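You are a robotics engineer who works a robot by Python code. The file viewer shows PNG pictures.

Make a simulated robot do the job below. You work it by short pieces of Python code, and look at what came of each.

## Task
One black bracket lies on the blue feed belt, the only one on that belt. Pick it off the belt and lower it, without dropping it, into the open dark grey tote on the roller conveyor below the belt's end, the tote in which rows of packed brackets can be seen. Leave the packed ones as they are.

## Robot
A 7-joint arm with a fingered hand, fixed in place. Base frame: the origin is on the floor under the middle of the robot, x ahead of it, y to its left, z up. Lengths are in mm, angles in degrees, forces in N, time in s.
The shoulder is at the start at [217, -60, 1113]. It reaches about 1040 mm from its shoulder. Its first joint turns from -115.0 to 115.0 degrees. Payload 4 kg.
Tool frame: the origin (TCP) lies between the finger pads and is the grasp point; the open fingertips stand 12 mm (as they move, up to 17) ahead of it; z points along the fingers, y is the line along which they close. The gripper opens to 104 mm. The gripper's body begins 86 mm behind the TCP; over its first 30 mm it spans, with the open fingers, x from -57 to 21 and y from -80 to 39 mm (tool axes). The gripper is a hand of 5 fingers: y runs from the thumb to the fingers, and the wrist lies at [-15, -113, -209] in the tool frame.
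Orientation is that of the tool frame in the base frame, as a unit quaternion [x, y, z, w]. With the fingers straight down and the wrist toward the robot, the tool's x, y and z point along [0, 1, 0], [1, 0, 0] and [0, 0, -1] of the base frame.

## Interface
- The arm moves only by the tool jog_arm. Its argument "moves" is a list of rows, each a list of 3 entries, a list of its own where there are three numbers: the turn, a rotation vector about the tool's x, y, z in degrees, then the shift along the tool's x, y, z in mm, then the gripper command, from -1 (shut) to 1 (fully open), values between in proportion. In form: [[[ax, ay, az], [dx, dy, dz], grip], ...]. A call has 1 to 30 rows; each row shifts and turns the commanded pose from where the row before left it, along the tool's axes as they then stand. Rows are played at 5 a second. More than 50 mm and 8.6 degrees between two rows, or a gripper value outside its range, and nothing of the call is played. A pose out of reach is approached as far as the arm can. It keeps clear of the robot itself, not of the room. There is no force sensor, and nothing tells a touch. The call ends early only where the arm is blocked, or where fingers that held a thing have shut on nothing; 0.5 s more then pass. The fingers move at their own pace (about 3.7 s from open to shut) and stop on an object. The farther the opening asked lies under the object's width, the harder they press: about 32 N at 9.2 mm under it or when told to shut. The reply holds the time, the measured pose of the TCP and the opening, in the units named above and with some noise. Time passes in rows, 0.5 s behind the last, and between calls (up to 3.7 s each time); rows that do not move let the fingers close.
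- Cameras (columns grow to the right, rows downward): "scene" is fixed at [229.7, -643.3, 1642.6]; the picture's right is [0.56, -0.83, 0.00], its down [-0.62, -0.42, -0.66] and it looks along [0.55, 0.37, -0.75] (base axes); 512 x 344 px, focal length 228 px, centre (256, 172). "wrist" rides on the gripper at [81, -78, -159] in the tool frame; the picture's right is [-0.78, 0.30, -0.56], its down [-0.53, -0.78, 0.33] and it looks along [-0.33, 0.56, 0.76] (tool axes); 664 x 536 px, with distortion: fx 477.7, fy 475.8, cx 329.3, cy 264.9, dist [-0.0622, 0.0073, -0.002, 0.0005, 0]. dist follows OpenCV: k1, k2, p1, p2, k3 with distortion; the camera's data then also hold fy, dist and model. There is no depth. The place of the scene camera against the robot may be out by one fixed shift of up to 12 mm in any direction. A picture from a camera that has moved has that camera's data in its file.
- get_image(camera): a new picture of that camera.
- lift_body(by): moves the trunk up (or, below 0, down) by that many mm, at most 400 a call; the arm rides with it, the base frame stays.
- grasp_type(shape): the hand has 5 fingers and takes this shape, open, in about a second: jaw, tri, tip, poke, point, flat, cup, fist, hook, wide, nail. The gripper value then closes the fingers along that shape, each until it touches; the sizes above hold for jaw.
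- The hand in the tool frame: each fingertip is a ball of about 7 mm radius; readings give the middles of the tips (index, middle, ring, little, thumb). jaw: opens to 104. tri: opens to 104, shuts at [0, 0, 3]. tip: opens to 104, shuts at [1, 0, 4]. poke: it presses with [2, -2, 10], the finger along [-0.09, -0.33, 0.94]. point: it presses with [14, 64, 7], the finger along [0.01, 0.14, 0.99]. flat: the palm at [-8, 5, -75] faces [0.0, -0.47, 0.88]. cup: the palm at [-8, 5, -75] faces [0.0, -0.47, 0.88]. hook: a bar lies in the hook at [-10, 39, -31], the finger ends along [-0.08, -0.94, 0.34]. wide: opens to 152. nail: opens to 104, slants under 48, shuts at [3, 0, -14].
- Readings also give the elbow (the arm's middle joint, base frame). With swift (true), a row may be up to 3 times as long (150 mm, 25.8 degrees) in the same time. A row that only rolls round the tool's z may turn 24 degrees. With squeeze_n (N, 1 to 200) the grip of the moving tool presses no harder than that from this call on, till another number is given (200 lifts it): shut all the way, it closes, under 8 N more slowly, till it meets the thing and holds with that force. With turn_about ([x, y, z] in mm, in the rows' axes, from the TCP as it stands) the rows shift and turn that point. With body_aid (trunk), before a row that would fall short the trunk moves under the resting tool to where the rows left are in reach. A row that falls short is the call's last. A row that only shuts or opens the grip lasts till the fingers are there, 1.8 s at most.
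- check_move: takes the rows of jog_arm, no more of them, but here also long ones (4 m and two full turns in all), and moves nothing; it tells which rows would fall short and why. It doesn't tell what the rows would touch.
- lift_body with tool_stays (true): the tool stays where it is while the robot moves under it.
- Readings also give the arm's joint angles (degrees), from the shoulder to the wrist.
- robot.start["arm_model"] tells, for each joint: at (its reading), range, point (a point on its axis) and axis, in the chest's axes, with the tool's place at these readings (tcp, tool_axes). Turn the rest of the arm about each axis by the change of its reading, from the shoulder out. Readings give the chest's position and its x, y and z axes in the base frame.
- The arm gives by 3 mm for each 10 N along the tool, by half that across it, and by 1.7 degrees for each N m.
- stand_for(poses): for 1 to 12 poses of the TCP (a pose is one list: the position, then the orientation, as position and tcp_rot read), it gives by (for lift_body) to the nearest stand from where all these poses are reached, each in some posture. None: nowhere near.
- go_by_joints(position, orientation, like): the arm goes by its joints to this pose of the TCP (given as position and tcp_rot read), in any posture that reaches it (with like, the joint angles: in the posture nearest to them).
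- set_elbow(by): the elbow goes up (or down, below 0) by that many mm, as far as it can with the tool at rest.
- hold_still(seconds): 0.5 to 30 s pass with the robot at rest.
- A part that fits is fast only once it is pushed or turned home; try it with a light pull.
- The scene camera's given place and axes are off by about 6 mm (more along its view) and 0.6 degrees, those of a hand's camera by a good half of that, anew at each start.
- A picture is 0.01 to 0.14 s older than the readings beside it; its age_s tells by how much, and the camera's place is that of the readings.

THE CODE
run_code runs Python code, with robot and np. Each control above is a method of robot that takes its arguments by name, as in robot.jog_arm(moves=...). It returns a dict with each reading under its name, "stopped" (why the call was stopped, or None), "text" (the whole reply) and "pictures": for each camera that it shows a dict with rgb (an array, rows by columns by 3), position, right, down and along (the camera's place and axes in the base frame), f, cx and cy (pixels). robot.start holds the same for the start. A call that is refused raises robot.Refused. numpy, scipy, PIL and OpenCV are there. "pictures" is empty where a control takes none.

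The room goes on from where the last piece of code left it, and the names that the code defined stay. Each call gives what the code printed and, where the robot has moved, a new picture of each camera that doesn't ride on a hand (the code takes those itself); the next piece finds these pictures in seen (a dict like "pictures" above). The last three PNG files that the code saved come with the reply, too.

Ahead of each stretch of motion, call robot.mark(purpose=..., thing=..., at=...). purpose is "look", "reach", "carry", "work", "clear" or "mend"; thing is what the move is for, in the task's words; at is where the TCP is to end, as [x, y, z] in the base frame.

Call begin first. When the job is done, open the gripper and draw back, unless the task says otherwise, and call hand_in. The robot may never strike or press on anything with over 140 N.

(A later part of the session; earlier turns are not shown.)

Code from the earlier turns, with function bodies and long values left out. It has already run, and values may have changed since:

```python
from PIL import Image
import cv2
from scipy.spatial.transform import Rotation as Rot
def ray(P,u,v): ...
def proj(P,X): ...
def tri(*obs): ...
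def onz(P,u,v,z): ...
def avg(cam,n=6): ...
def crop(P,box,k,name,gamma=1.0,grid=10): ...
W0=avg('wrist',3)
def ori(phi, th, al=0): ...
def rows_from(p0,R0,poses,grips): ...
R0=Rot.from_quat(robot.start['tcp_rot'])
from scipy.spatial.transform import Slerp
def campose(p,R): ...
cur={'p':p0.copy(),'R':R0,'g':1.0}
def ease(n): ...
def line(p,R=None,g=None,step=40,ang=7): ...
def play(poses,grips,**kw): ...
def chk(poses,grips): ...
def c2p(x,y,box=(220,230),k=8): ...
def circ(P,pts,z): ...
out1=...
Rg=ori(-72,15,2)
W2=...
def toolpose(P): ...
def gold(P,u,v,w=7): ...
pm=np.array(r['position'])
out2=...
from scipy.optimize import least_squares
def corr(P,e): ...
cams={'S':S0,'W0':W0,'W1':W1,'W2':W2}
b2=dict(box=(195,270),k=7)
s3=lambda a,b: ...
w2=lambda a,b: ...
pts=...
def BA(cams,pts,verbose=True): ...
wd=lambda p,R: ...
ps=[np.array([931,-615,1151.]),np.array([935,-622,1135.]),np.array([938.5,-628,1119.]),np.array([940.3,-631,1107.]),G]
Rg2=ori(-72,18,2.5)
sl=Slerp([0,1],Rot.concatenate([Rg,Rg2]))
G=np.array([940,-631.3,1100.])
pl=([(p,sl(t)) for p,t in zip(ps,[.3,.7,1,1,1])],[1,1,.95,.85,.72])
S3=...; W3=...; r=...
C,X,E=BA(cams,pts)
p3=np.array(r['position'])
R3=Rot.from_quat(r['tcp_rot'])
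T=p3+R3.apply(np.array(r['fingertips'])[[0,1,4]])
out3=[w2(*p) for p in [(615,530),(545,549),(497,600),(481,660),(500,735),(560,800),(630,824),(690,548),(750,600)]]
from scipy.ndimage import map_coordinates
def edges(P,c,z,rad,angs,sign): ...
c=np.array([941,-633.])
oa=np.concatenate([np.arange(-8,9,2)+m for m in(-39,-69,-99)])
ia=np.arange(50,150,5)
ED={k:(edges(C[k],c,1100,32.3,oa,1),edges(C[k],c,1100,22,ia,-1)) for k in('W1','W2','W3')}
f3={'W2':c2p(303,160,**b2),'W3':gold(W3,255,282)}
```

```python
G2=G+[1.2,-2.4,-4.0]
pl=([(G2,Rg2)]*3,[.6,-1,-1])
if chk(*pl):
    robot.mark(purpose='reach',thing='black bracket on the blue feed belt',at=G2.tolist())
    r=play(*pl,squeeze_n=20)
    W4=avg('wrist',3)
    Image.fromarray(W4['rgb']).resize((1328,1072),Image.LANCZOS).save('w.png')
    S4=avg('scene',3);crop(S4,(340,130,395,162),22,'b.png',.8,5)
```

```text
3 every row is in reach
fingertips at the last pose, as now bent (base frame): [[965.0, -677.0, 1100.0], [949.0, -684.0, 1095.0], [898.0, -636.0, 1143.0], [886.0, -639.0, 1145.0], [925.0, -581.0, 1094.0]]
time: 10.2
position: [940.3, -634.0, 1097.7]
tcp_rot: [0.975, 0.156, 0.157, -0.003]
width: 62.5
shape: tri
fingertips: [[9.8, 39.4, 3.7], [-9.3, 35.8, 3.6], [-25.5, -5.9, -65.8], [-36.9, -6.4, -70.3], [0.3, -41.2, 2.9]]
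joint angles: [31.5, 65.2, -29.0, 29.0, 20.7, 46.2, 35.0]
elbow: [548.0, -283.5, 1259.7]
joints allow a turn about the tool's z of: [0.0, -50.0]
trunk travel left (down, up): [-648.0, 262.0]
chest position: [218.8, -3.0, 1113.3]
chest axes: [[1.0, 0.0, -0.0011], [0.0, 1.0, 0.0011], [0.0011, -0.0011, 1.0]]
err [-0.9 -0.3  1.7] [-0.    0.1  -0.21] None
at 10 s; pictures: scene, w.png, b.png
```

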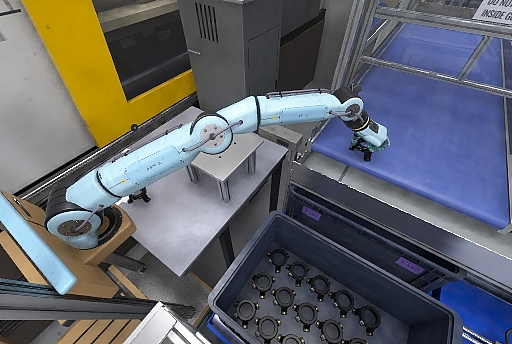

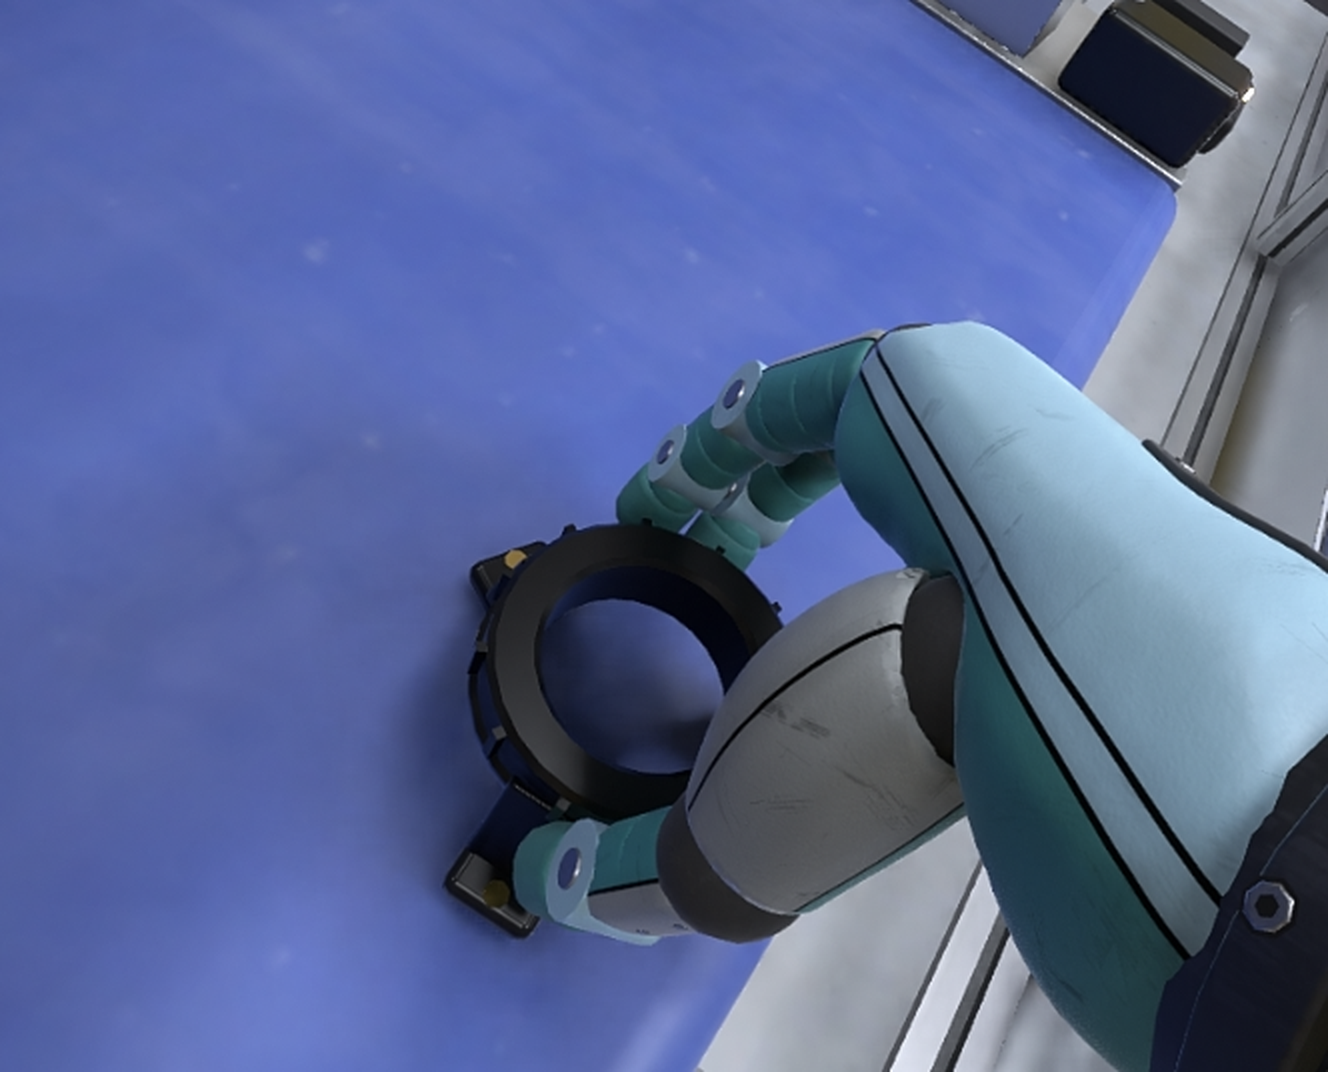

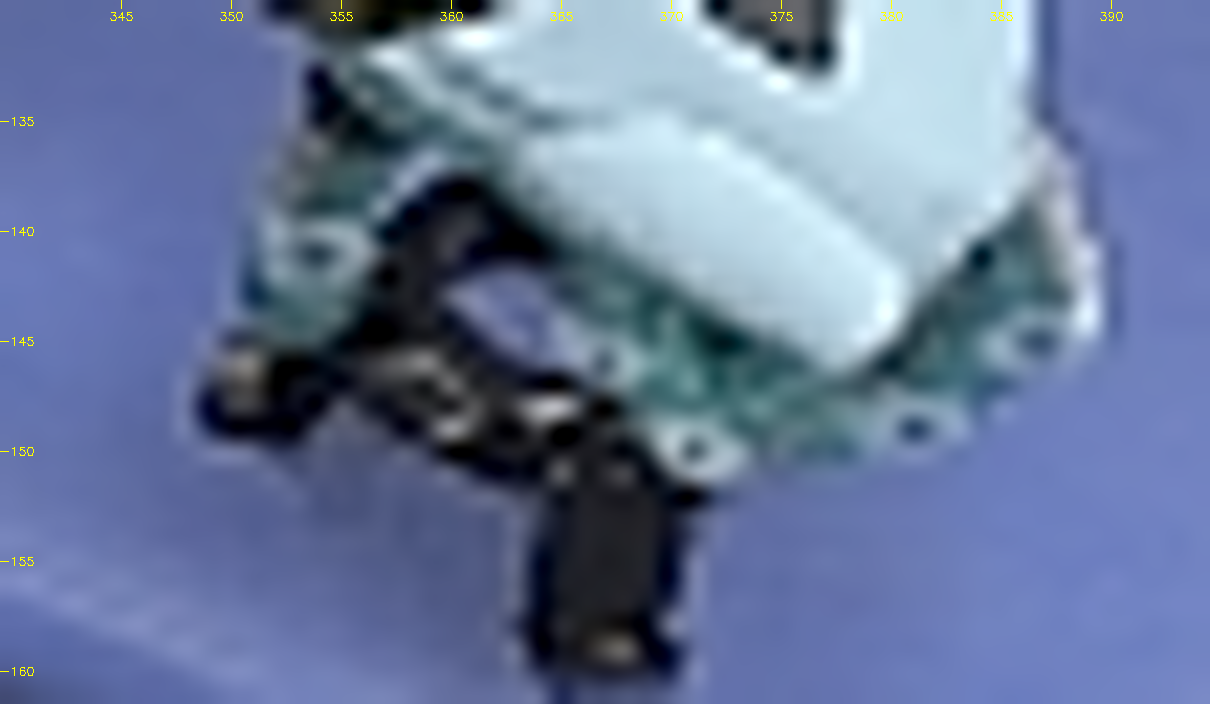

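```python
CS=C['S']
print('tote corner inner',tri((CS,276.5,214.5),(C['W0'],440/2,1038/2)))
for z in (900,915): print(z,'rim',[onz(CS,*p,z) for p in [(276.5,215),(215,303),(450,313)]])
for z in (640,660,680): print(z,'floor',[onz(CS,*p,z) for p in [(274.5,241),(409,326.5)]], 'rings',[onz(CS,*p,z+40) for p in [(278,257),(369.5,316),(331,330),(245,309),(268,327)]])
def campose(p,R):
    P=dict(W0);P['position']=np.array(p)+R.apply([81,-78,-159])
    for k in('right','down','along'):P[k]=R.apply(R0.inv().apply(W0[k]))
    return corr(P,E[6:12])
ims=[]
for p,phi in [((620,-700,1130),-90),((520,-740,1100),-100),((450,-790,1060),-105),((430,-850,1020),-110)]:
    P=campose(p,ori(phi,18,2.5));im=W4['rgb'].copy()
    for i,x in enumerate((572,460,348)):
        for j in range(6):
            uv=proj(P,[x,-520-92*j,690])[0].astype(int).tolist();cv2.circle(im,tuple(uv),22,(255,255,0),1);cv2.putText(im,'%d%d'%(i+1,j+1),(uv[0]-10,uv[1]+5),0,.5,(255,255,0),1)
    ims.append(im)
Image.fromarray(np.vstack([np.hstack(ims[:2]),np.hstack(ims[2:])])).save('a.png')
```

```text
tote corner inner (array([ 616.5, -473.7,  914.4]), [1.0, 1.0])
900 rim [array([ 621.6, -470.9,  900. ]), array([ 275.2, -471.2,  900. ]), array([  624.8, -1033.5,   900. ])]
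915 rim [array([ 613.5, -474.4,  915. ]), array([ 274.1, -474.7,  915. ]), array([  616.6, -1025.7,   915. ])]
640 floor [array([ 639.7, -470.5,  640. ]), array([  633.6, -1048. ,   640. ])] rings [array([ 570.6, -526.2,  680. ]), array([ 571.3, -907.6,  680. ]), array([ 454. , -808.4,  680. ]), array([ 338. , -522.6,  680. ]), array([ 338.6, -621.7,  680. ])]
660 floor [array([ 631.3, -474. ,  660. ]), array([  625.4, -1040. ,   660. ])] rings [array([ 563.3, -528.7,  700. ]), array([ 564.1, -902.2,  700. ]), array([ 449.2, -805. ,  700. ]), array([ 335.6, -525.2,  700. ]), array([ 336.1, -622.2,  700. ])]
680 floor [array([ 623. , -477.6,  680. ]), array([  617.2, -1032. ,   680. ])] rings [array([ 556. , -531.3,  720. ]), array([ 556.8, -896.9,  720. ]), array([ 444.3, -801.7,  720. ]), array([ 333.2, -527.8,  720. ]), array([ 333.7, -622.8,  720. ])]
at 10 s; pictures: a.png
```

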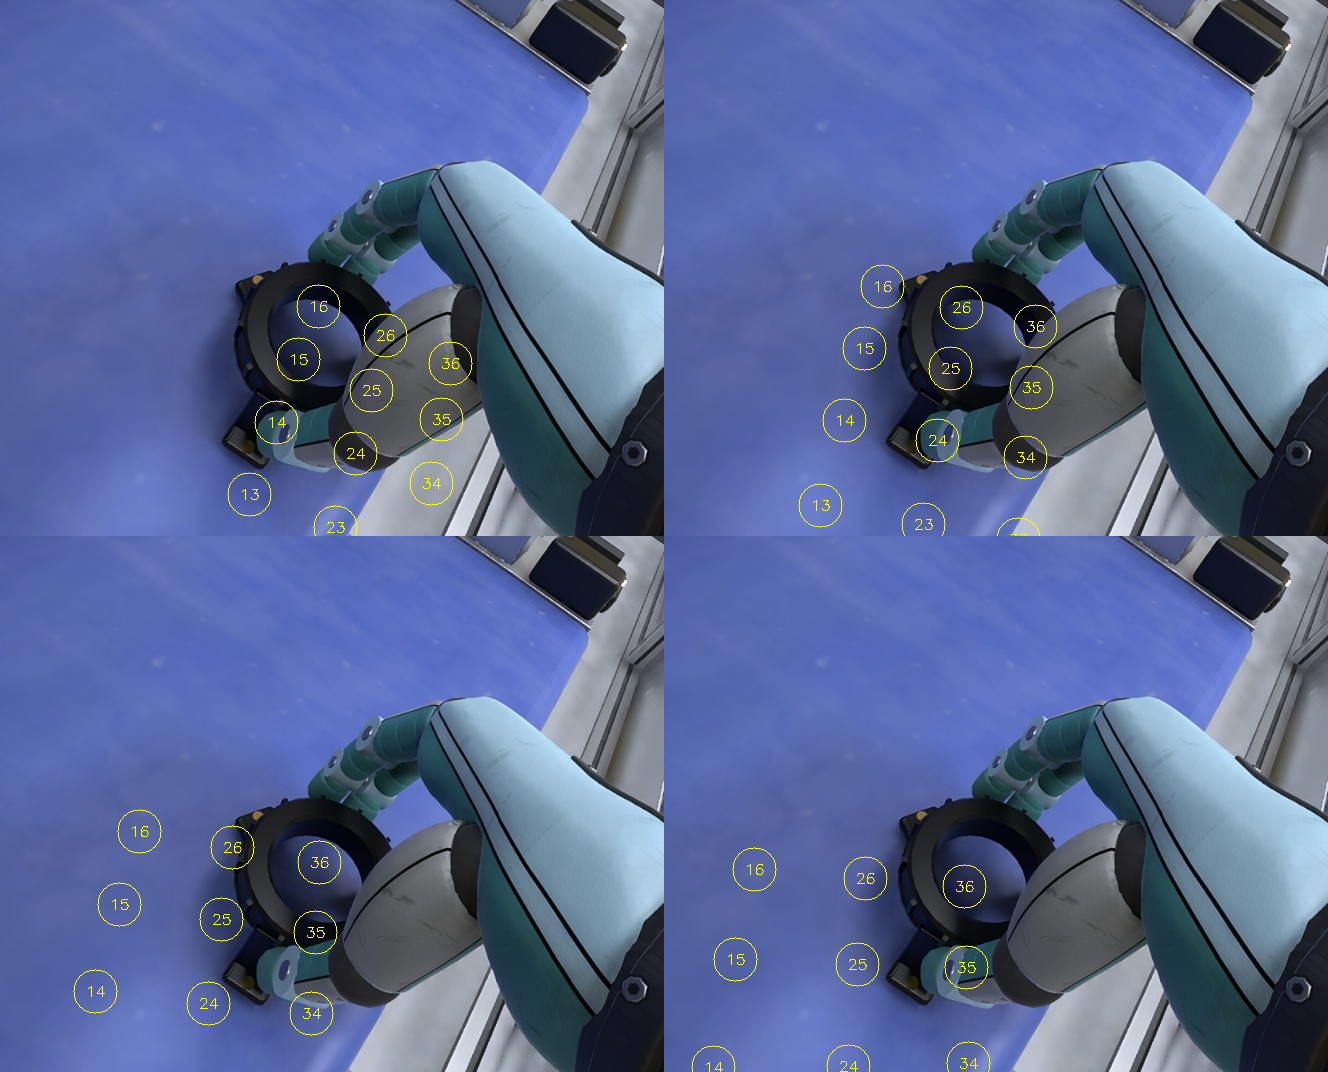

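```python
robot.mark(purpose='carry',thing='black bracket, into the dark grey tote',at=[400,-900,715])
ps=[G2+d for d in([-1,1,6],[-5,3,18],[-14,5,34],[-28,4,47])]
pl=([(p,Rg2) for p in ps],[-1]*4);print([wd(*q) for q in pl[0]])
if chk(*pl):
    r=play(*pl)
    W5=avg('wrist',2)
    d=np.r_[np.subtract(gold(W5,257,280),gold(W4,257,280)),np.subtract(gold(W5,248,447,9),gold(W4,248,447,9))];print('slip px',d.round(1))
    if np.all(np.abs(d)<5) and r['width']>58:
        Cp=np.array([650,-765,1125.]);Rc=ori(-90,18,2.5)
        pl=line(Cp,Rc,step=42)
        if chk(*pl):
            r=play(*pl);W6=avg('wrist',4);crop(W6,(0,0,664,536),2,'w.png',.65,40)
    else: crop(W5,(0,0,664,536),2,'w.png',.65,40)
```

```text
[795.8, 794.3, 790.3, 783.9]
4 every row is in reach
fingertips at the last pose, as now bent (base frame): [[933.0, -662.0, 1147.0], [916.0, -664.0, 1141.0], [868.0, -634.0, 1201.0], [855.0, -637.0, 1201.0], [900.0, -589.0, 1141.0]]
time: 11.6
position: [913.1, -626.7, 1144.3]
tcp_rot: [0.975, 0.157, 0.159, -0.002]
width: 62.5
shape: tri
fingertips: [[9.8, 39.4, 3.7], [-9.3, 35.8, 3.6], [-24.6, -4.8, -66.2], [-36.9, -6.4, -70.3], [0.8, -41.0, 2.9]]
joint angles: [30.3, 57.3, -28.3, 38.4, 20.4, 44.9, 31.7]
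elbow: [531.9, -266.4, 1314.7]
joints allow a turn about the tool's z of: [10.0, -60.0]
trunk travel left (down, up): [-648.0, 262.0]
chest position: [218.8, -3.0, 1113.3]
chest axes: [[1.0, 0.0, -0.0011], [0.0, 1.0, 0.001], [0.0011, -0.001, 1.0]]
err [-0.1  3.   1.3] [-0.1  -0.15 -0.12] None
slip px [ 0.  -0.2 -0.7 -2.3]
9 every row is in reach
fingertips at the last pose, as now bent (base frame): [[659.0, -802.0, 1128.0], [641.0, -799.0, 1122.0], [604.0, -756.0, 1182.0], [592.0, -754.0, 1183.0], [651.0, -722.0, 1123.0]]
time: 14.1
position: [651.8, -763.5, 1128.1]
tcp_rot: [0.987, 0.002, 0.157, 0.02]
width: 62.5
shape: tri
fingertips: [[9.8, 39.4, 3.7], [-9.3, 35.8, 3.6], [-24.6, -4.8, -66.2], [-36.9, -6.4, -70.3], [0.8, -41.0, 2.9]]
joint angles: [43.9, 44.2, -27.9, 67.3, 22.9, 30.3, 23.2]
elbow: [436.9, -295.9, 1392.7]
joints allow a turn about the tool's z of: [50.0, -100.0]
trunk travel left (down, up): [-648.0, 262.0]
chest position: [218.5, -3.1, 1113.3]
chest axes: [[1.0, 0.0, -0.0009], [0.0, 1.0, 0.0012], [0.0009, -0.0012, 1.0]]
err [1.8 1.5 3.1] [ 0.2  -0.08 -0.13] None
at 14 s; pictures: scene, w.png
```

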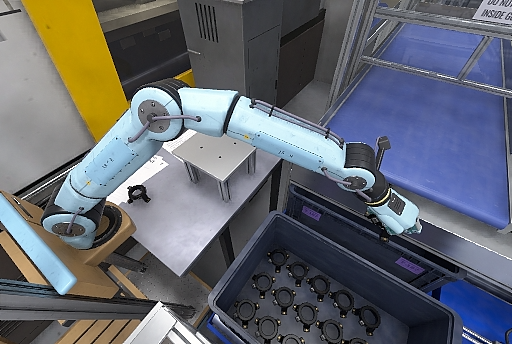

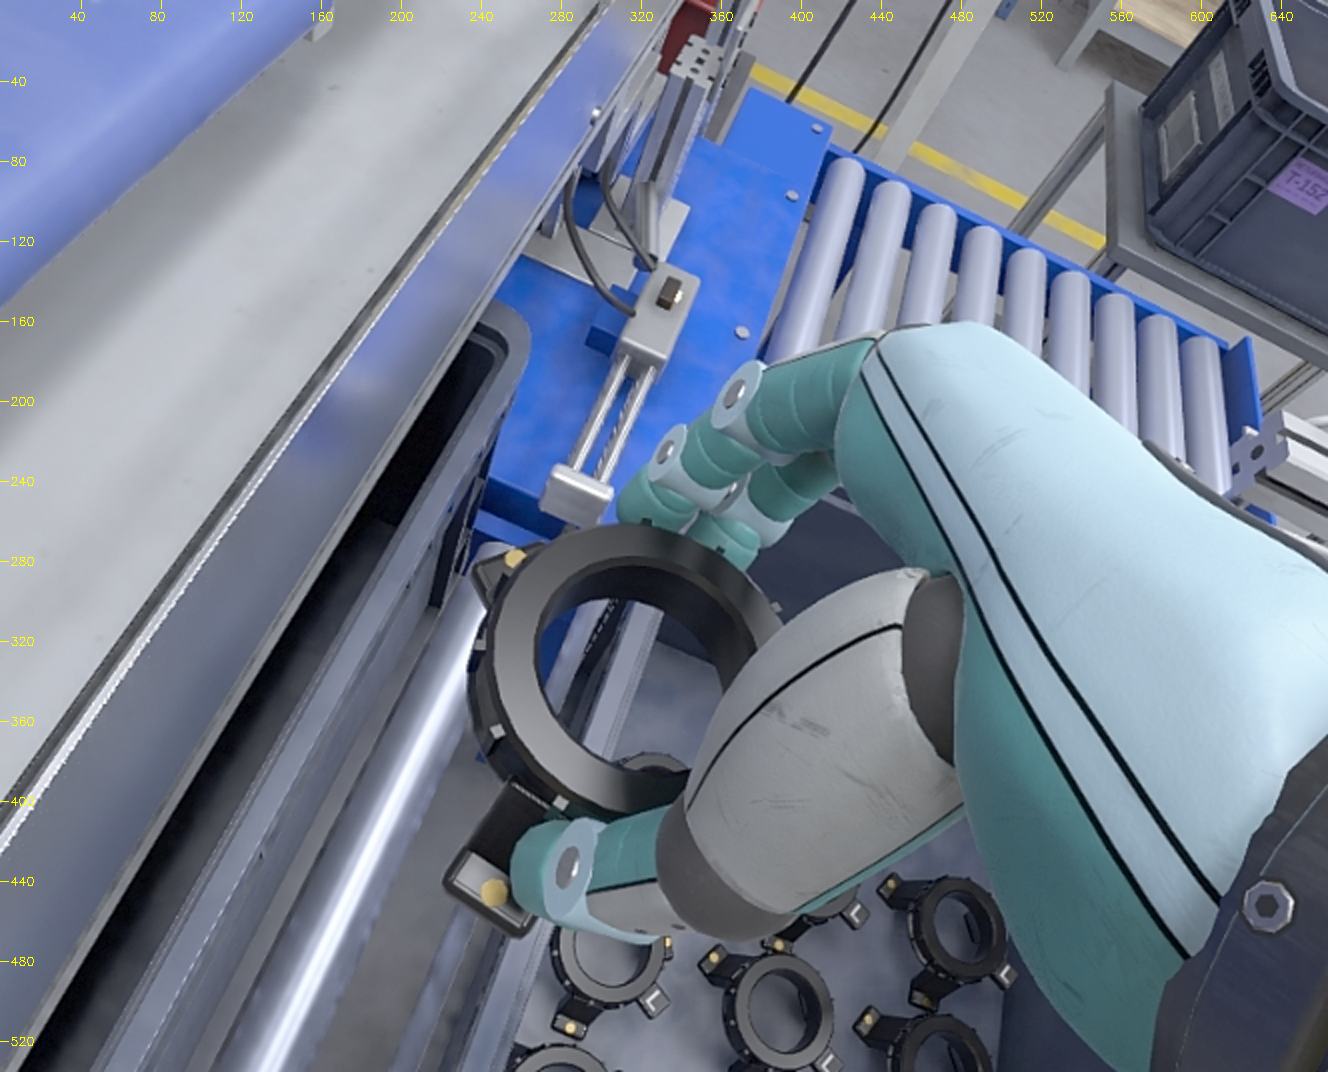

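```python
crop(W6,(240,400,540,536),5,'a.png',.6,10)
S6=avg('scene',6);crop(S6,(295,270,420,344),12,'b.png',.65,5)
crop(W6,(280,230,450,400),7,'c.png',.6,10)
C6=corr(W6,E[6:12])
print('ring24',tri((CS,331.5,330),(C6,390,505)))
print('tab14',tri((CS,335,304),(C6,327,499)))
print('foot14',tri((CS,330,294),(C6,*gold(W6,285,513))))
print('foot24',tri((CS,340.5,325.5),(C6,*gold(W6,357,478))))
print('foot25',tri((CS,342.5,341.5),(C6,*gold(W6,389,472))))
for z in (700,710,720): print(z,onz(C6,390,505,z),onz(C6,480,463,z),onz(C6,329,320,z-42),onz(C6,355,331,z-42),onz(C6,500,520,z-42))
```

```text
ring24 (array([ 444.2, -803.9,  725.3]), [1.7, 1.7])
tab14 (array([ 521.9, -784.4,  729.9]), [1.4, 1.4])
foot14 (array([ 555.8, -760.8,  690.9]), [0.1, 0.1])
foot24 (array([ 481.8, -828.9,  692.2]), [0.0, 0.0])
foot25 (array([ 442. , -850.3,  694.1]), [0.3, 0.3])
700 [ 433.9 -811.2  700. ] [ 317.1 -905.8  700. ] [  575.7 -1044.7   658. ] [  531.1 -1045.1   658. ] [ 250.  -853.8  658. ]
710 [ 438. -809.  710.] [ 323.1 -902.   710. ] [  577.2 -1039.    668. ] [  533.4 -1039.4   668. ] [ 256.7 -851.1  668. ]
720 [ 442.  -806.8  720. ] [ 329.1 -898.2  720. ] [  578.8 -1033.3   678. ] [  535.7 -1033.7   678. ] [ 263.4 -848.3  678. ]
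at 14 s; pictures: a.png, b.png, c.png
```

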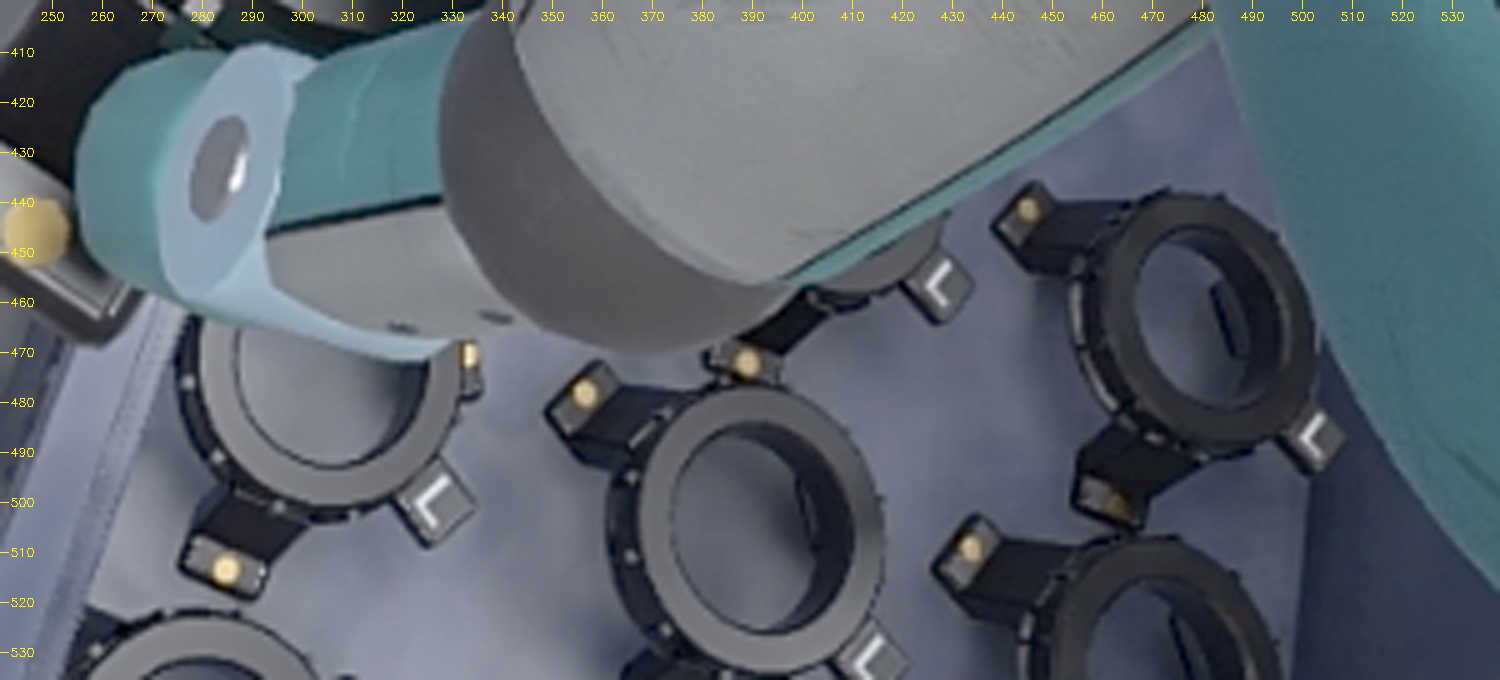

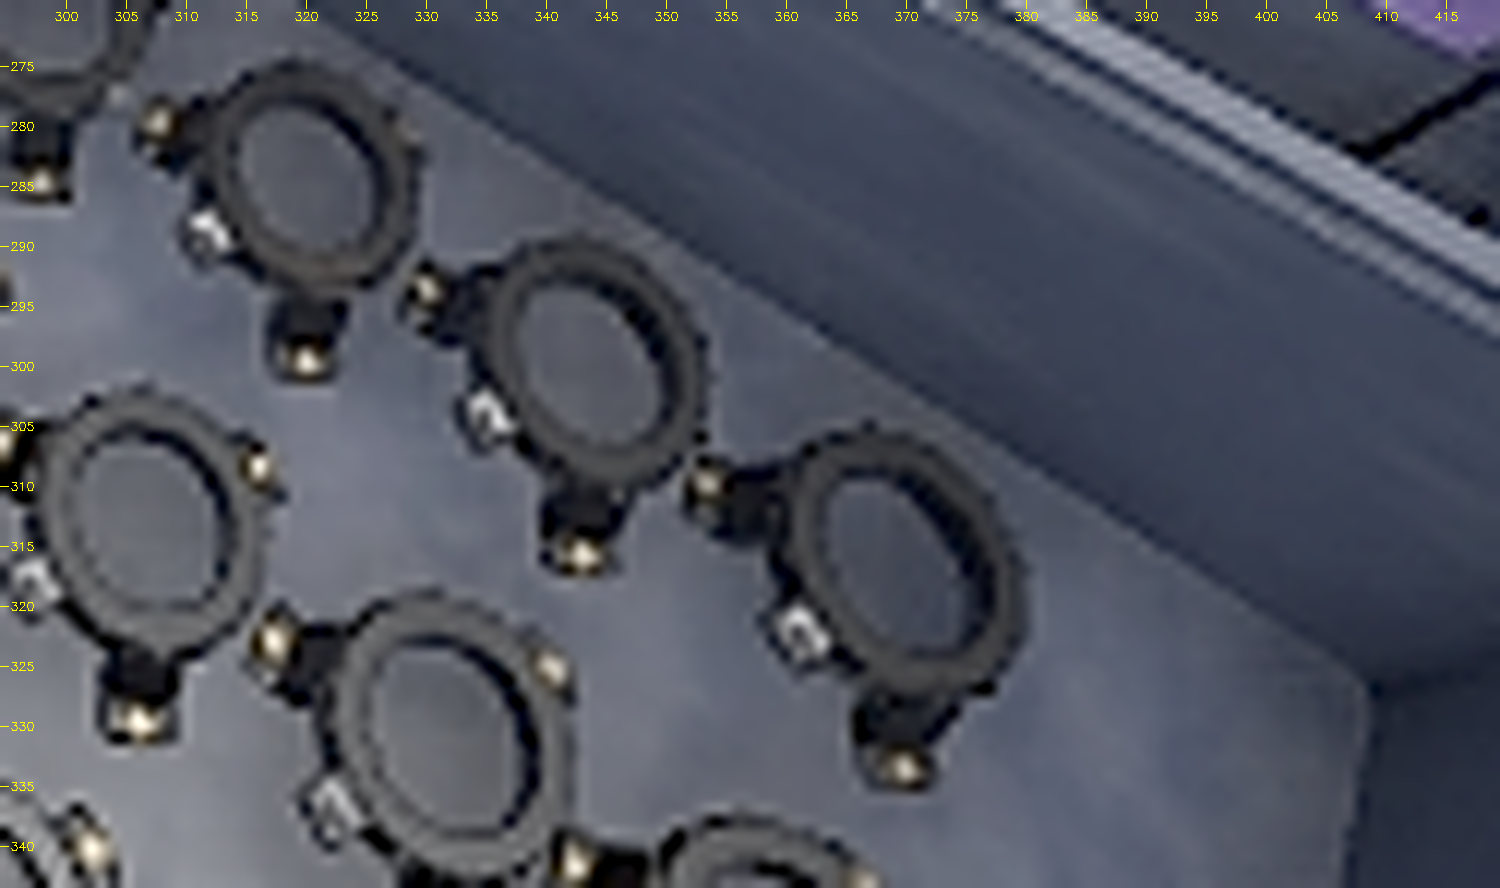

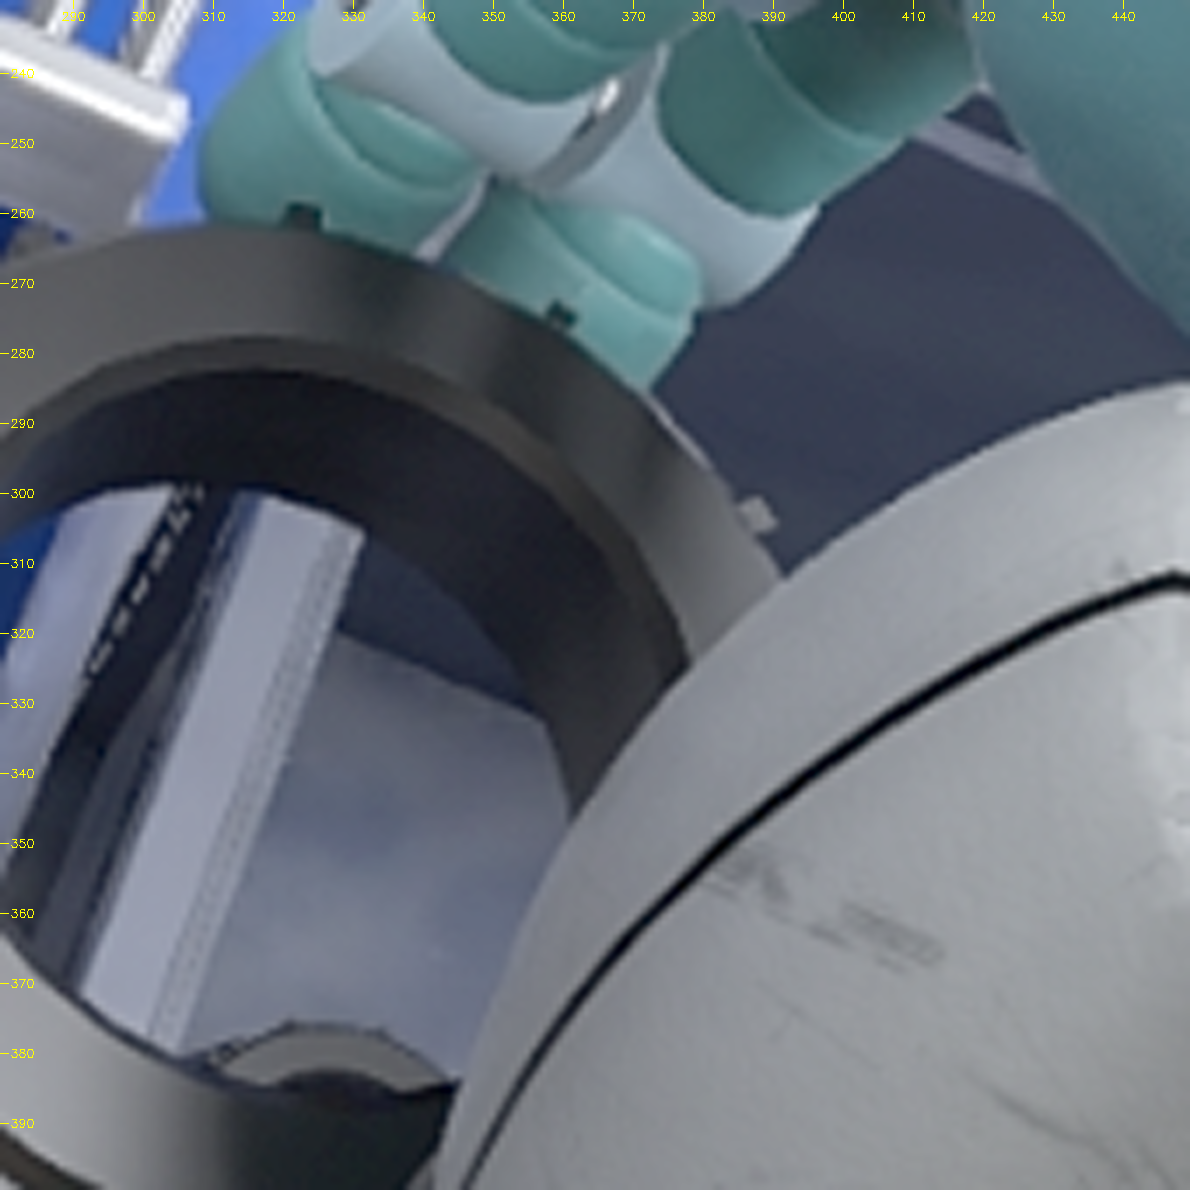

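```python
def bez(ctrl,R,n):
    P=np.array([cur['p']]+[np.array(c,float) for c in ctrl]);t=np.linspace(0,1,200)
    from math import comb
    m=len(P)-1;Q=sum(comb(m,i)*((1-t)**(m-i)*t**i)[:,None]*P[i] for i in range(m+1))
    s=np.r_[0,np.cumsum(np.linalg.norm(np.diff(Q,axis=0),axis=1))];s/=s[-1]
    sl=Slerp([0,1],Rot.concatenate([cur['R'],R]));e=np.clip(ease(n),0,1)
    return [(np.array([np.interp(a,s,Q[:,k]) for k in range(3)]),sl(a)) for a in e],[cur['g']]*n
D=np.array([405,-925,950.]);Rd=ori(-116,18,2.5)
pl=bez([[440,-900,1090],D],Rd,11);print([wd(*q) for q in pl[0]])
if chk(*pl):
    robot.mark(purpose='carry',thing='black bracket, into the dark grey tote',at=[386,-970,722])
    r=play(*pl);W7=avg('wrist',4);crop(W7,(0,0,664,536),2,'w.png',.65,40)
    S7=avg('scene',2);crop(S7,(0,130,400,344),4,'a.png',.8,20)
```

```text
[709.2, 709.4, 710.6, 712.9, 716.4, 720.8, 725.7, 730.4, 734.4, 737.4, 739.5]
11 every row is in reach
fingertips at the last pose, as now bent (base frame): [[396.0, -962.0, 952.0], [381.0, -952.0, 947.0], [367.0, -897.0, 1007.0], [356.0, -890.0, 1007.0], [424.0, -887.0, 947.0]]
time: 17.0
position: [403.2, -922.5, 953.6]
tcp_rot: [0.963, -0.219, 0.149, 0.055]
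width: 62.6
shape: tri
fingertips: [[9.8, 39.4, 3.7], [-9.3, 35.8, 3.6], [-24.6, -4.8, -66.2], [-36.9, -6.4, -70.3], [-0.2, -40.7, 3.0]]
joint angles: [62.2, 64.0, -33.2, 58.7, 30.9, 22.6, 29.9]
elbow: [381.7, -416.7, 1269.5]
joints allow a turn about the tool's z of: [40.0, -90.0]
trunk travel left (down, up): [-648.0, 262.0]
chest position: [218.6, -1.8, 1112.8]
chest axes: [[1.0, -0.0001, -0.0007], [0.0001, 1.0, 0.0015], [0.0007, -0.0015, 1.0]]
err [-1.8  2.5  3.6] [ 0.1  -0.19  0.01] None
at 17 s; pictures: scene, w.png, a.png
```

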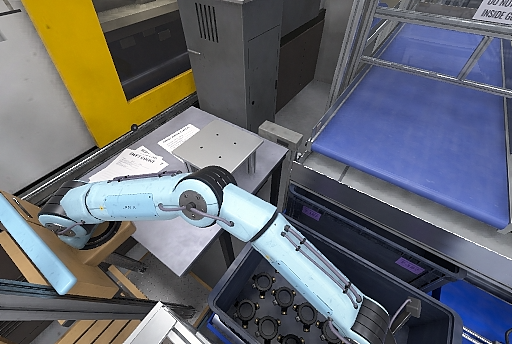

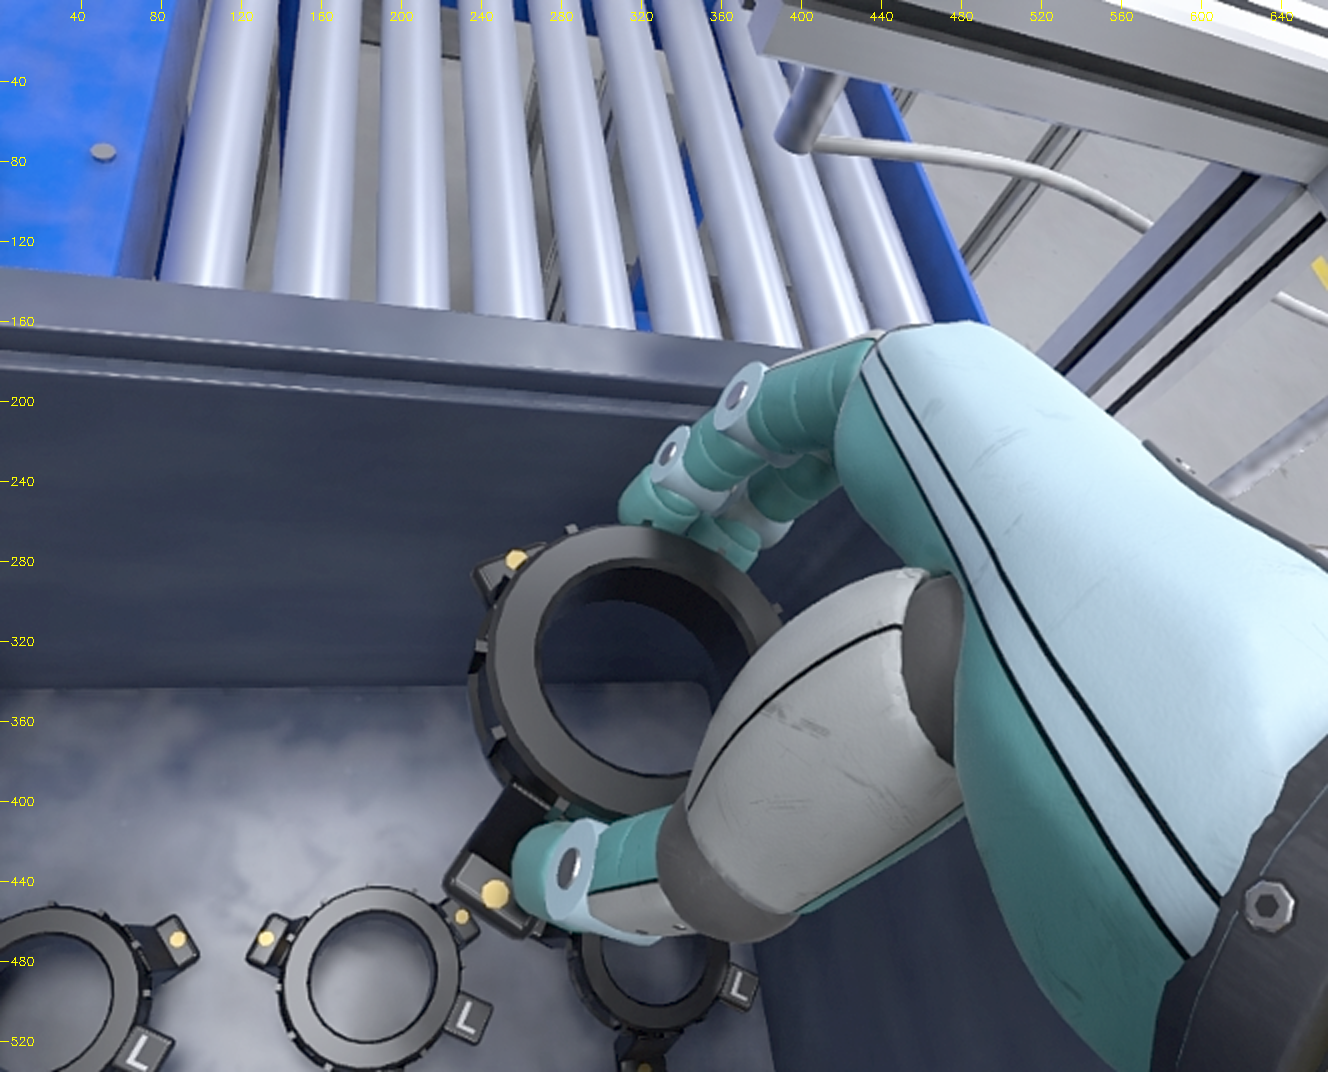

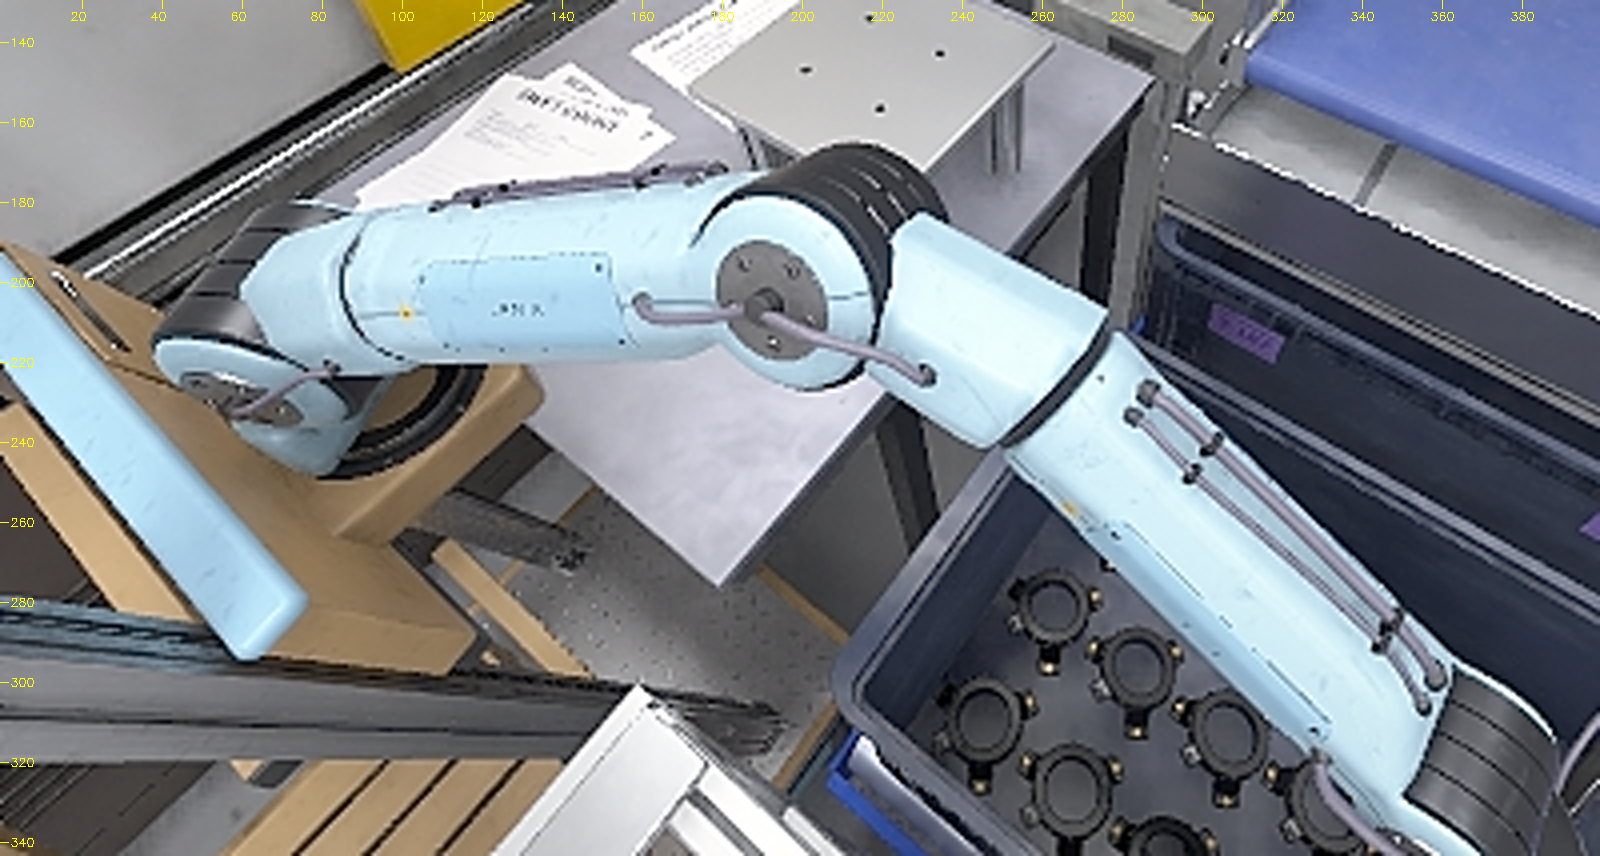

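```python
C7=corr(W7,E[6:12])
crop(W7,(0,420,400,536),4,'a.png',.6,10)
def white(P,u,v,w=7):
    u=int(round(u));v=int(round(v));a=P['rgb'][v-w:v+w+1,u-w:u+w+1].astype(float)[...,0];m=np.clip(a-(a.max()*.5+np.median(a)*.5),0,None)
    yy,xx=np.mgrid[v-w:v+w+1,u-w:u+w+1];return ((m*xx).sum()/m.sum(),(m*yy).sum()/m.sum())
print('tab35',tri((C6,*white(W6,502,487,4)),(C7,*white(W7,369,494,6))))
print('tab25',tri((C6,*white(W6,427,456,4)),(C7,*white(W7,234,510,7))))
print('tab15',tri((CS,361.2,322.3),(C7,*white(W7,69,526,8))))
print('foot15',tri((CS,369.8,333.5),(C7,*gold(W7,89,469))))
for z in (720,726,732):
    print(z,'ring25',circ(C7,[w2(*p) for p in [(378,886),(310,915),(283,985),(300,1040),(365,1069),(435,1035),(461,970),(440,910)]],z),'ring35',onz(C7,*w2(657,958),z),'feet',onz(C7,*gold(W7,133,469),z-34),onz(C7,*gold(W7,231,458,5),z-34))
    print('   wall foot',[onz(C7,*w2(*p),z-41) for p in [(20,688),(440,685),(690,682),(775,1065)]])
for z in (905,915,925): print('rim',z,[onz(C7,*w2(*p),z) for p in [(10,369),(680,419),(10,353),(10,327),(10,268)]], onz(C6,*c2p(960,160,box=(280,230),k=7),z))
print('beam end',tri((C6,*w2(1283,414)),(C7,*w2(800,-40))))
for z in (950,1000,1050): print(onz(CS,160,301,z),onz(C7,*w2(768,56),z),onz(C6,*w2(1283,414),z))
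```

```text
tab35 (array([ 299.9, -876.7,  728.9]), [0.7, 0.7])
tab25 (array([ 410.2, -878.4,  728.8]), [0.3, 0.3])
tab15 (array([ 522.9, -879.5,  717.7]), [0.4, 0.4])
foot15 (array([ 515.9, -921.1,  690.6]), [0.8, 0.8])
720 ring25 (array([ 442.2, -899.2]), np.float64(32.7), np.float64(0.32)) ring35 [ 329.6 -893.4  720. ] feet [ 482.8 -920.2  686. ] [ 403.6 -922.4  686. ]
   wall foot [array([  589.3, -1032.3,   679. ]), array([  407.9, -1031.9,   679. ]), array([  277.5, -1031.1,   679. ]), array([ 267.6, -845.9,  679. ])]
726 ring25 (array([ 442.5, -898.6]), np.float64(32.3), np.float64(0.31)) ring35 [ 331.6 -892.9  726. ] feet [ 482.5 -919.3  692. ] [ 404.4 -921.5  692. ]
   wall foot [array([  587.6, -1029.9,   685. ]), array([  408.6, -1029.6,   685. ]), array([  280. , -1028.8,   685. ]), array([ 270.3, -846. ,  685. ])]
732 ring25 (array([ 442.8, -897.9]), np.float64(31.8), np.float64(0.31)) ring35 [ 333.6 -892.3  732. ] feet [ 482.2 -918.4  698. ] [ 405.2 -920.6  698. ]
   wall foot [array([  585.9, -1027.6,   691. ]), array([  409.4, -1027.2,   691. ]), array([  282.6, -1026.4,   691. ]), array([ 272.9, -846.2,  691. ])]
rim 905 [array([  541.7, -1028.9,   905. ]), array([  361.1, -1028.7,   905. ]), array([  542.6, -1034.1,   905. ]), array([  544.1, -1042.7,   905. ]), array([  547.9, -1063.4,   905. ])] [  545.6 -1028.1   905. ]
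rim 915 [array([  538.1, -1021. ,   915. ]), array([  365.8, -1020.8,   915. ]), array([  539., -1026.,   915.]), array([  540.4, -1034.2,   915. ]), array([  544. , -1053.9,   915. ])] [  548.9 -1019.2   915. ]
rim 925 [array([  534.5, -1013.1,   925. ]), array([  370.5, -1013. ,   925. ]), array([  535.3, -1017.8,   925. ]), array([  536.7, -1025.7,   925. ]), array([  540.2, -1044.4,   925. ])] [  552.2 -1010.3   925. ]
beam end (array([  325.1, -1152.5,   996. ]), [8.5, 8.5])
[ 192.5 -357.4  950. ] [  321.8 -1159.8   950. ] [  256.9 -1239.6   950. ]
[ 194.5 -378.4 1000. ] [  362.8 -1072.2  1000. ] [  317.1 -1159.1  1000. ]
[ 196.6 -399.4 1050. ] [ 403.8 -984.6 1050. ] [  377.4 -1078.6  1050. ]
at 17 s; pictures: a.png
```

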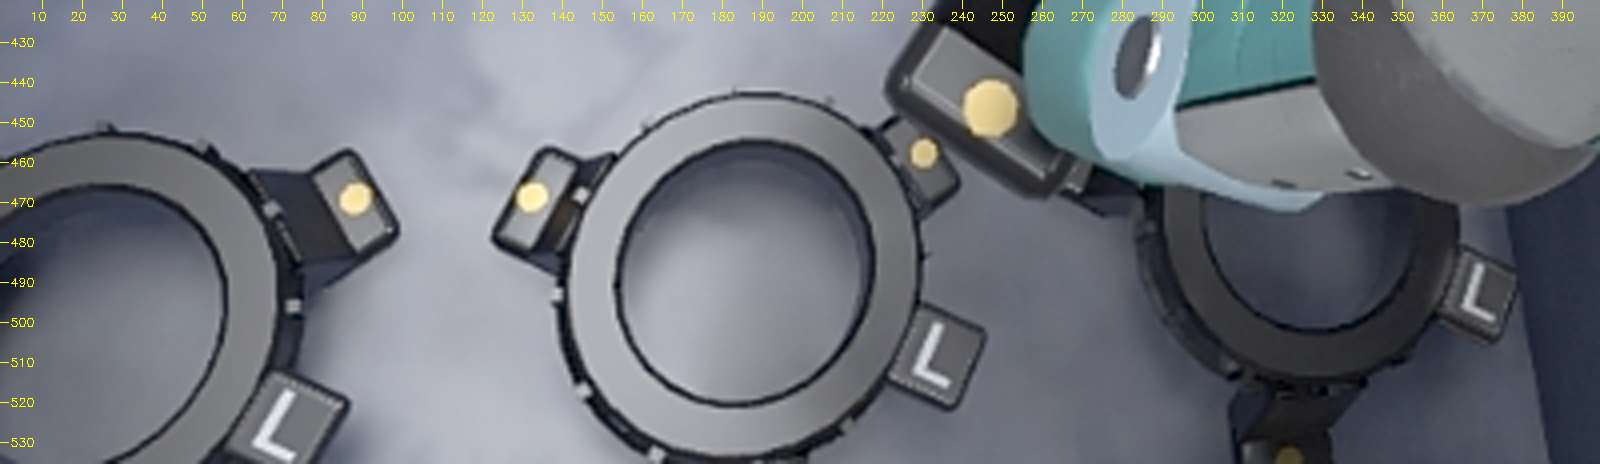

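```python
p7=np.array(r['position']);R7=Rot.from_quat(r['tcp_rot'])
for nm,P,pp in(('2',W2,pm),('3',W3,p3),('4',W4,np.array([940.3,-634,1097.7])),('6',W6,np.array([651.8,-763.5,1128.1])),('7',W7,p7)):
    Rr=toolpose(P)[1];print(nm,(P['position']-Rr.apply([81,-78,-159])).round(1),pp)
def intool(uv,x):
    o,d=ray(C['W3'],*uv);o=R3.inv().apply(o-p3);d=R3.inv().apply(d);return (o+d*(x-o[0])/d[0]).round(1)
for nm,a in(('closed',[(333,226),(367,197),(285,434)]),('89',[(341,214),(371,194),(277,451)]),('102',[(342.5,209.5),(370,197),(275,454.5)])):
    print(nm,intool(a[0],19),intool(a[1],20),intool(a[2],10),intool(a[2],14))
print('knuckle',intool((440,166),18),intool((485,161),12))
# held bracket in the tool frame
Rl=ori(-72,18,2.5);P=dict(C['W3']);P['rgb']=W4['rgb']
cc=np.array([939,-631.]);eo,ei=edges(P,cc,1103,32.5,np.arange(-48,-30,2),1),edges(P,cc,1103,22.2,ia,-1)
for z in(1101,1103,1105):
    print(z,circ(P,ei,z),[onz(P,*w2(*q),z) for q in[(570,528),(777,607),(562,803),(498,733),(480,645)]],onz(P,*gold(W7,247,446,9),z-34),onz(P,*gold(W7,257,280),z-34))
print(p3)
```

```text
2 [ 926.9 -609.8 1162.5] [ 928.6 -609.6 1162.3]
3 [ 938.3 -630.6 1099. ] [ 938.8 -631.1 1100. ]
4 [ 938.7 -633.7 1095.9] [ 940.3 -634.  1097.7]
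6 [ 650.1 -765.2 1127.7] [ 651.8 -763.5 1128.1]
7 [ 402.2 -923.8  951.7] [ 403.2 -922.5  953.6]
closed [ 19.   40.5 -13.2] [ 20.   42.8 -35.9] [ 10.  -44.4 -17.6] [ 14.  -46.5 -25.6]
89 [ 19.   45.6 -16.4] [ 20.   43.  -38.2] [ 10.  -49.9 -16.3] [ 14.  -51.7 -24.4]
102 [ 19.   48.3 -16.2] [ 20.   41.3 -38.3] [ 10.  -51.  -15.8] [ 14.  -52.7 -23.9]
knuckle [ 18.   35.5 -73. ] [ 12.   34.1 -85.9]
1101 (array([ 944.7, -638.7]), np.float64(29.0), np.float64(0.11)) [array([ 971.1, -647.7, 1101. ]), array([ 926.1, -665.5, 1101. ]), array([ 936.1, -600.3, 1101. ]), array([ 953.2, -602.8, 1101. ]), array([ 967.2, -614. , 1101. ])] [ 935.1 -588.8 1067. ] [ 982.3 -652.7 1067. ]
1103 (array([ 943.7, -636.1]), np.float64(27.1), np.float64(0.12)) [array([ 970.7, -646.4, 1103. ]), array([ 926.3, -664. , 1103. ]), array([ 936.1, -599.6, 1103. ]), array([ 953.1, -602. , 1103. ]), array([ 966.8, -613.1, 1103. ])] [ 935.1 -588.3 1069. ] [ 981.8 -651.5 1069. ]
1105 (array([ 945. , -637.1]), np.float64(29.3), np.float64(0.1)) [array([ 970.3, -645.1, 1105. ]), array([ 926.4, -662.5, 1105. ]), array([ 936.1, -598.9, 1105. ]), array([ 952.9, -601.2, 1105. ]), array([ 966.5, -612.2, 1105. ])] [ 935.1 -587.8 1071. ] [ 981.4 -650.4 1071. ]
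[ 938.8 -631.1 1100. ]
at 17 s; pictures: none, as the robot has not moved
```

```python
from scipy.spatial import cKDTree
def bracket(leg):  # points about the ring's top centre
    P=[]
    for a in np.radians(np.arange(0,360,4)):
        for z in(0,-5,-10,-15):P.append([34.5*np.cos(a),34.5*np.sin(a),z])
    def add(a,rr,t,z):
        a=np.radians(a);P.append([rr*np.cos(a)-t*np.sin(a),rr*np.sin(a)+t*np.cos(a),z])
    for k in range(3):
        for t in np.linspace(-11,11,7):
            for rr,z in[(35,-8),(37,-16),(39,-25),(41,-35),(45,-35),(49.5,-35),(49.5,-41),(45,-41),(38,-41)]:add(leg+120*k,rr,t,z)
    for t in np.linspace(-7.5,7.5,5):
        for rr in(34,38,42,47):
            for z in(4,-2):add(leg+59,rr,t,z)
    return np.array(P)
held=Rl.inv().apply(bracket(97)+[1.5,-2.4,3])
packed=np.vstack([bracket(89)+c for c in([442.4,-898.7,725.5],[332.5,-895,725.5],[554,-898,725.5])]);kd=cKDTree(packed)
def chain(a,n=5):
    a=np.array(a,float);return np.vstack([np.linspace(a[i],a[i+1],n) for i in range(len(a)-1)])
hand=np.vstack([chain([[9.5,45,4],[11,43.5,-15],[12,43,-37],[12,26,-78]]),chain([[-9,45,4],[-9,44,-15],[-8,45,-37],[-7,28,-78]]),chain([[0,-46.5,3],[0,-47.5,-17],[0,-45,-50]]),chain([[-28,33,-35],[-48,28,-45],[-48,20,-80]])])
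def clear(p,R):
    H=p+R.apply(hand);B_=p+R.apply(held)
    return np.array([H[:,1].min()-8+1029,B_[:,1].min()+1029,kd.query(H)[0].min()-8,min(kd.query(B_+[0,0,dz])[0].min() for dz in(0,10,20,35)),H[:,0].min()-9-270])
for al in(2.5,5.5):
  for phi in(-95,-105,-112,-120,-128,-136):
    R=ori(phi,18,al);best=max(((clear(np.array([x,y,722.5]),R).min(),x,y) for x in range(360,412,3) for y in range(-985,-955,2)))
    p=np.array([best[1],best[2],722.5]);print(al,phi,p,clear(p,R).round(1),wd(p,R))
```

```text
2.5 -95 [ 375.  -971.   722.5] [ 4.3 12.  10.   3.  24.4] 811.8
2.5 -105 [ 369.  -971.   722.5] [ 3.9  8.  12.3  4.3 17.5] 804.4
2.5 -112 [ 369.  -971.   722.5] [ 4.4  6.1 17.6  4.8 18.3] 802.6
2.5 -120 [ 369.  -971.   722.5] [ 5.9  4.9 15.5  4.9 20.4] 803.6
2.5 -128 [ 369.  -971.   722.5] [ 8.2  4.7 12.9  4.9 23.9] 807.8
2.5 -136 [ 378.  -971.   722.5] [11.4  5.6  6.9  8.  37.7] 817.1
5.5 -95 [ 375.  -971.   722.5] [ 4.4 10.   9.1  4.2 24.7] 804.3
5.5 -105 [ 372.  -971.   722.5] [ 4.   6.1 13.8  4.4 21.4] 797.9
5.5 -112 [ 372.  -971.   722.5] [ 4.5  4.3 16.   5.5 22.5] 796.8
5.5 -120 [ 372.  -969.   722.5] [ 8.   5.2 11.6  4.2 25. ] 796.9
5.5 -128 [ 372.  -969.   722.5] [10.3  5.2  8.9  4.  28.9] 802.2
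5.5 -136 [ 375.  -969.   722.5] [13.4  6.3  6.2  5.5 36.5] 811.5
at 17 s; pictures: none, as the robot has not moved
```

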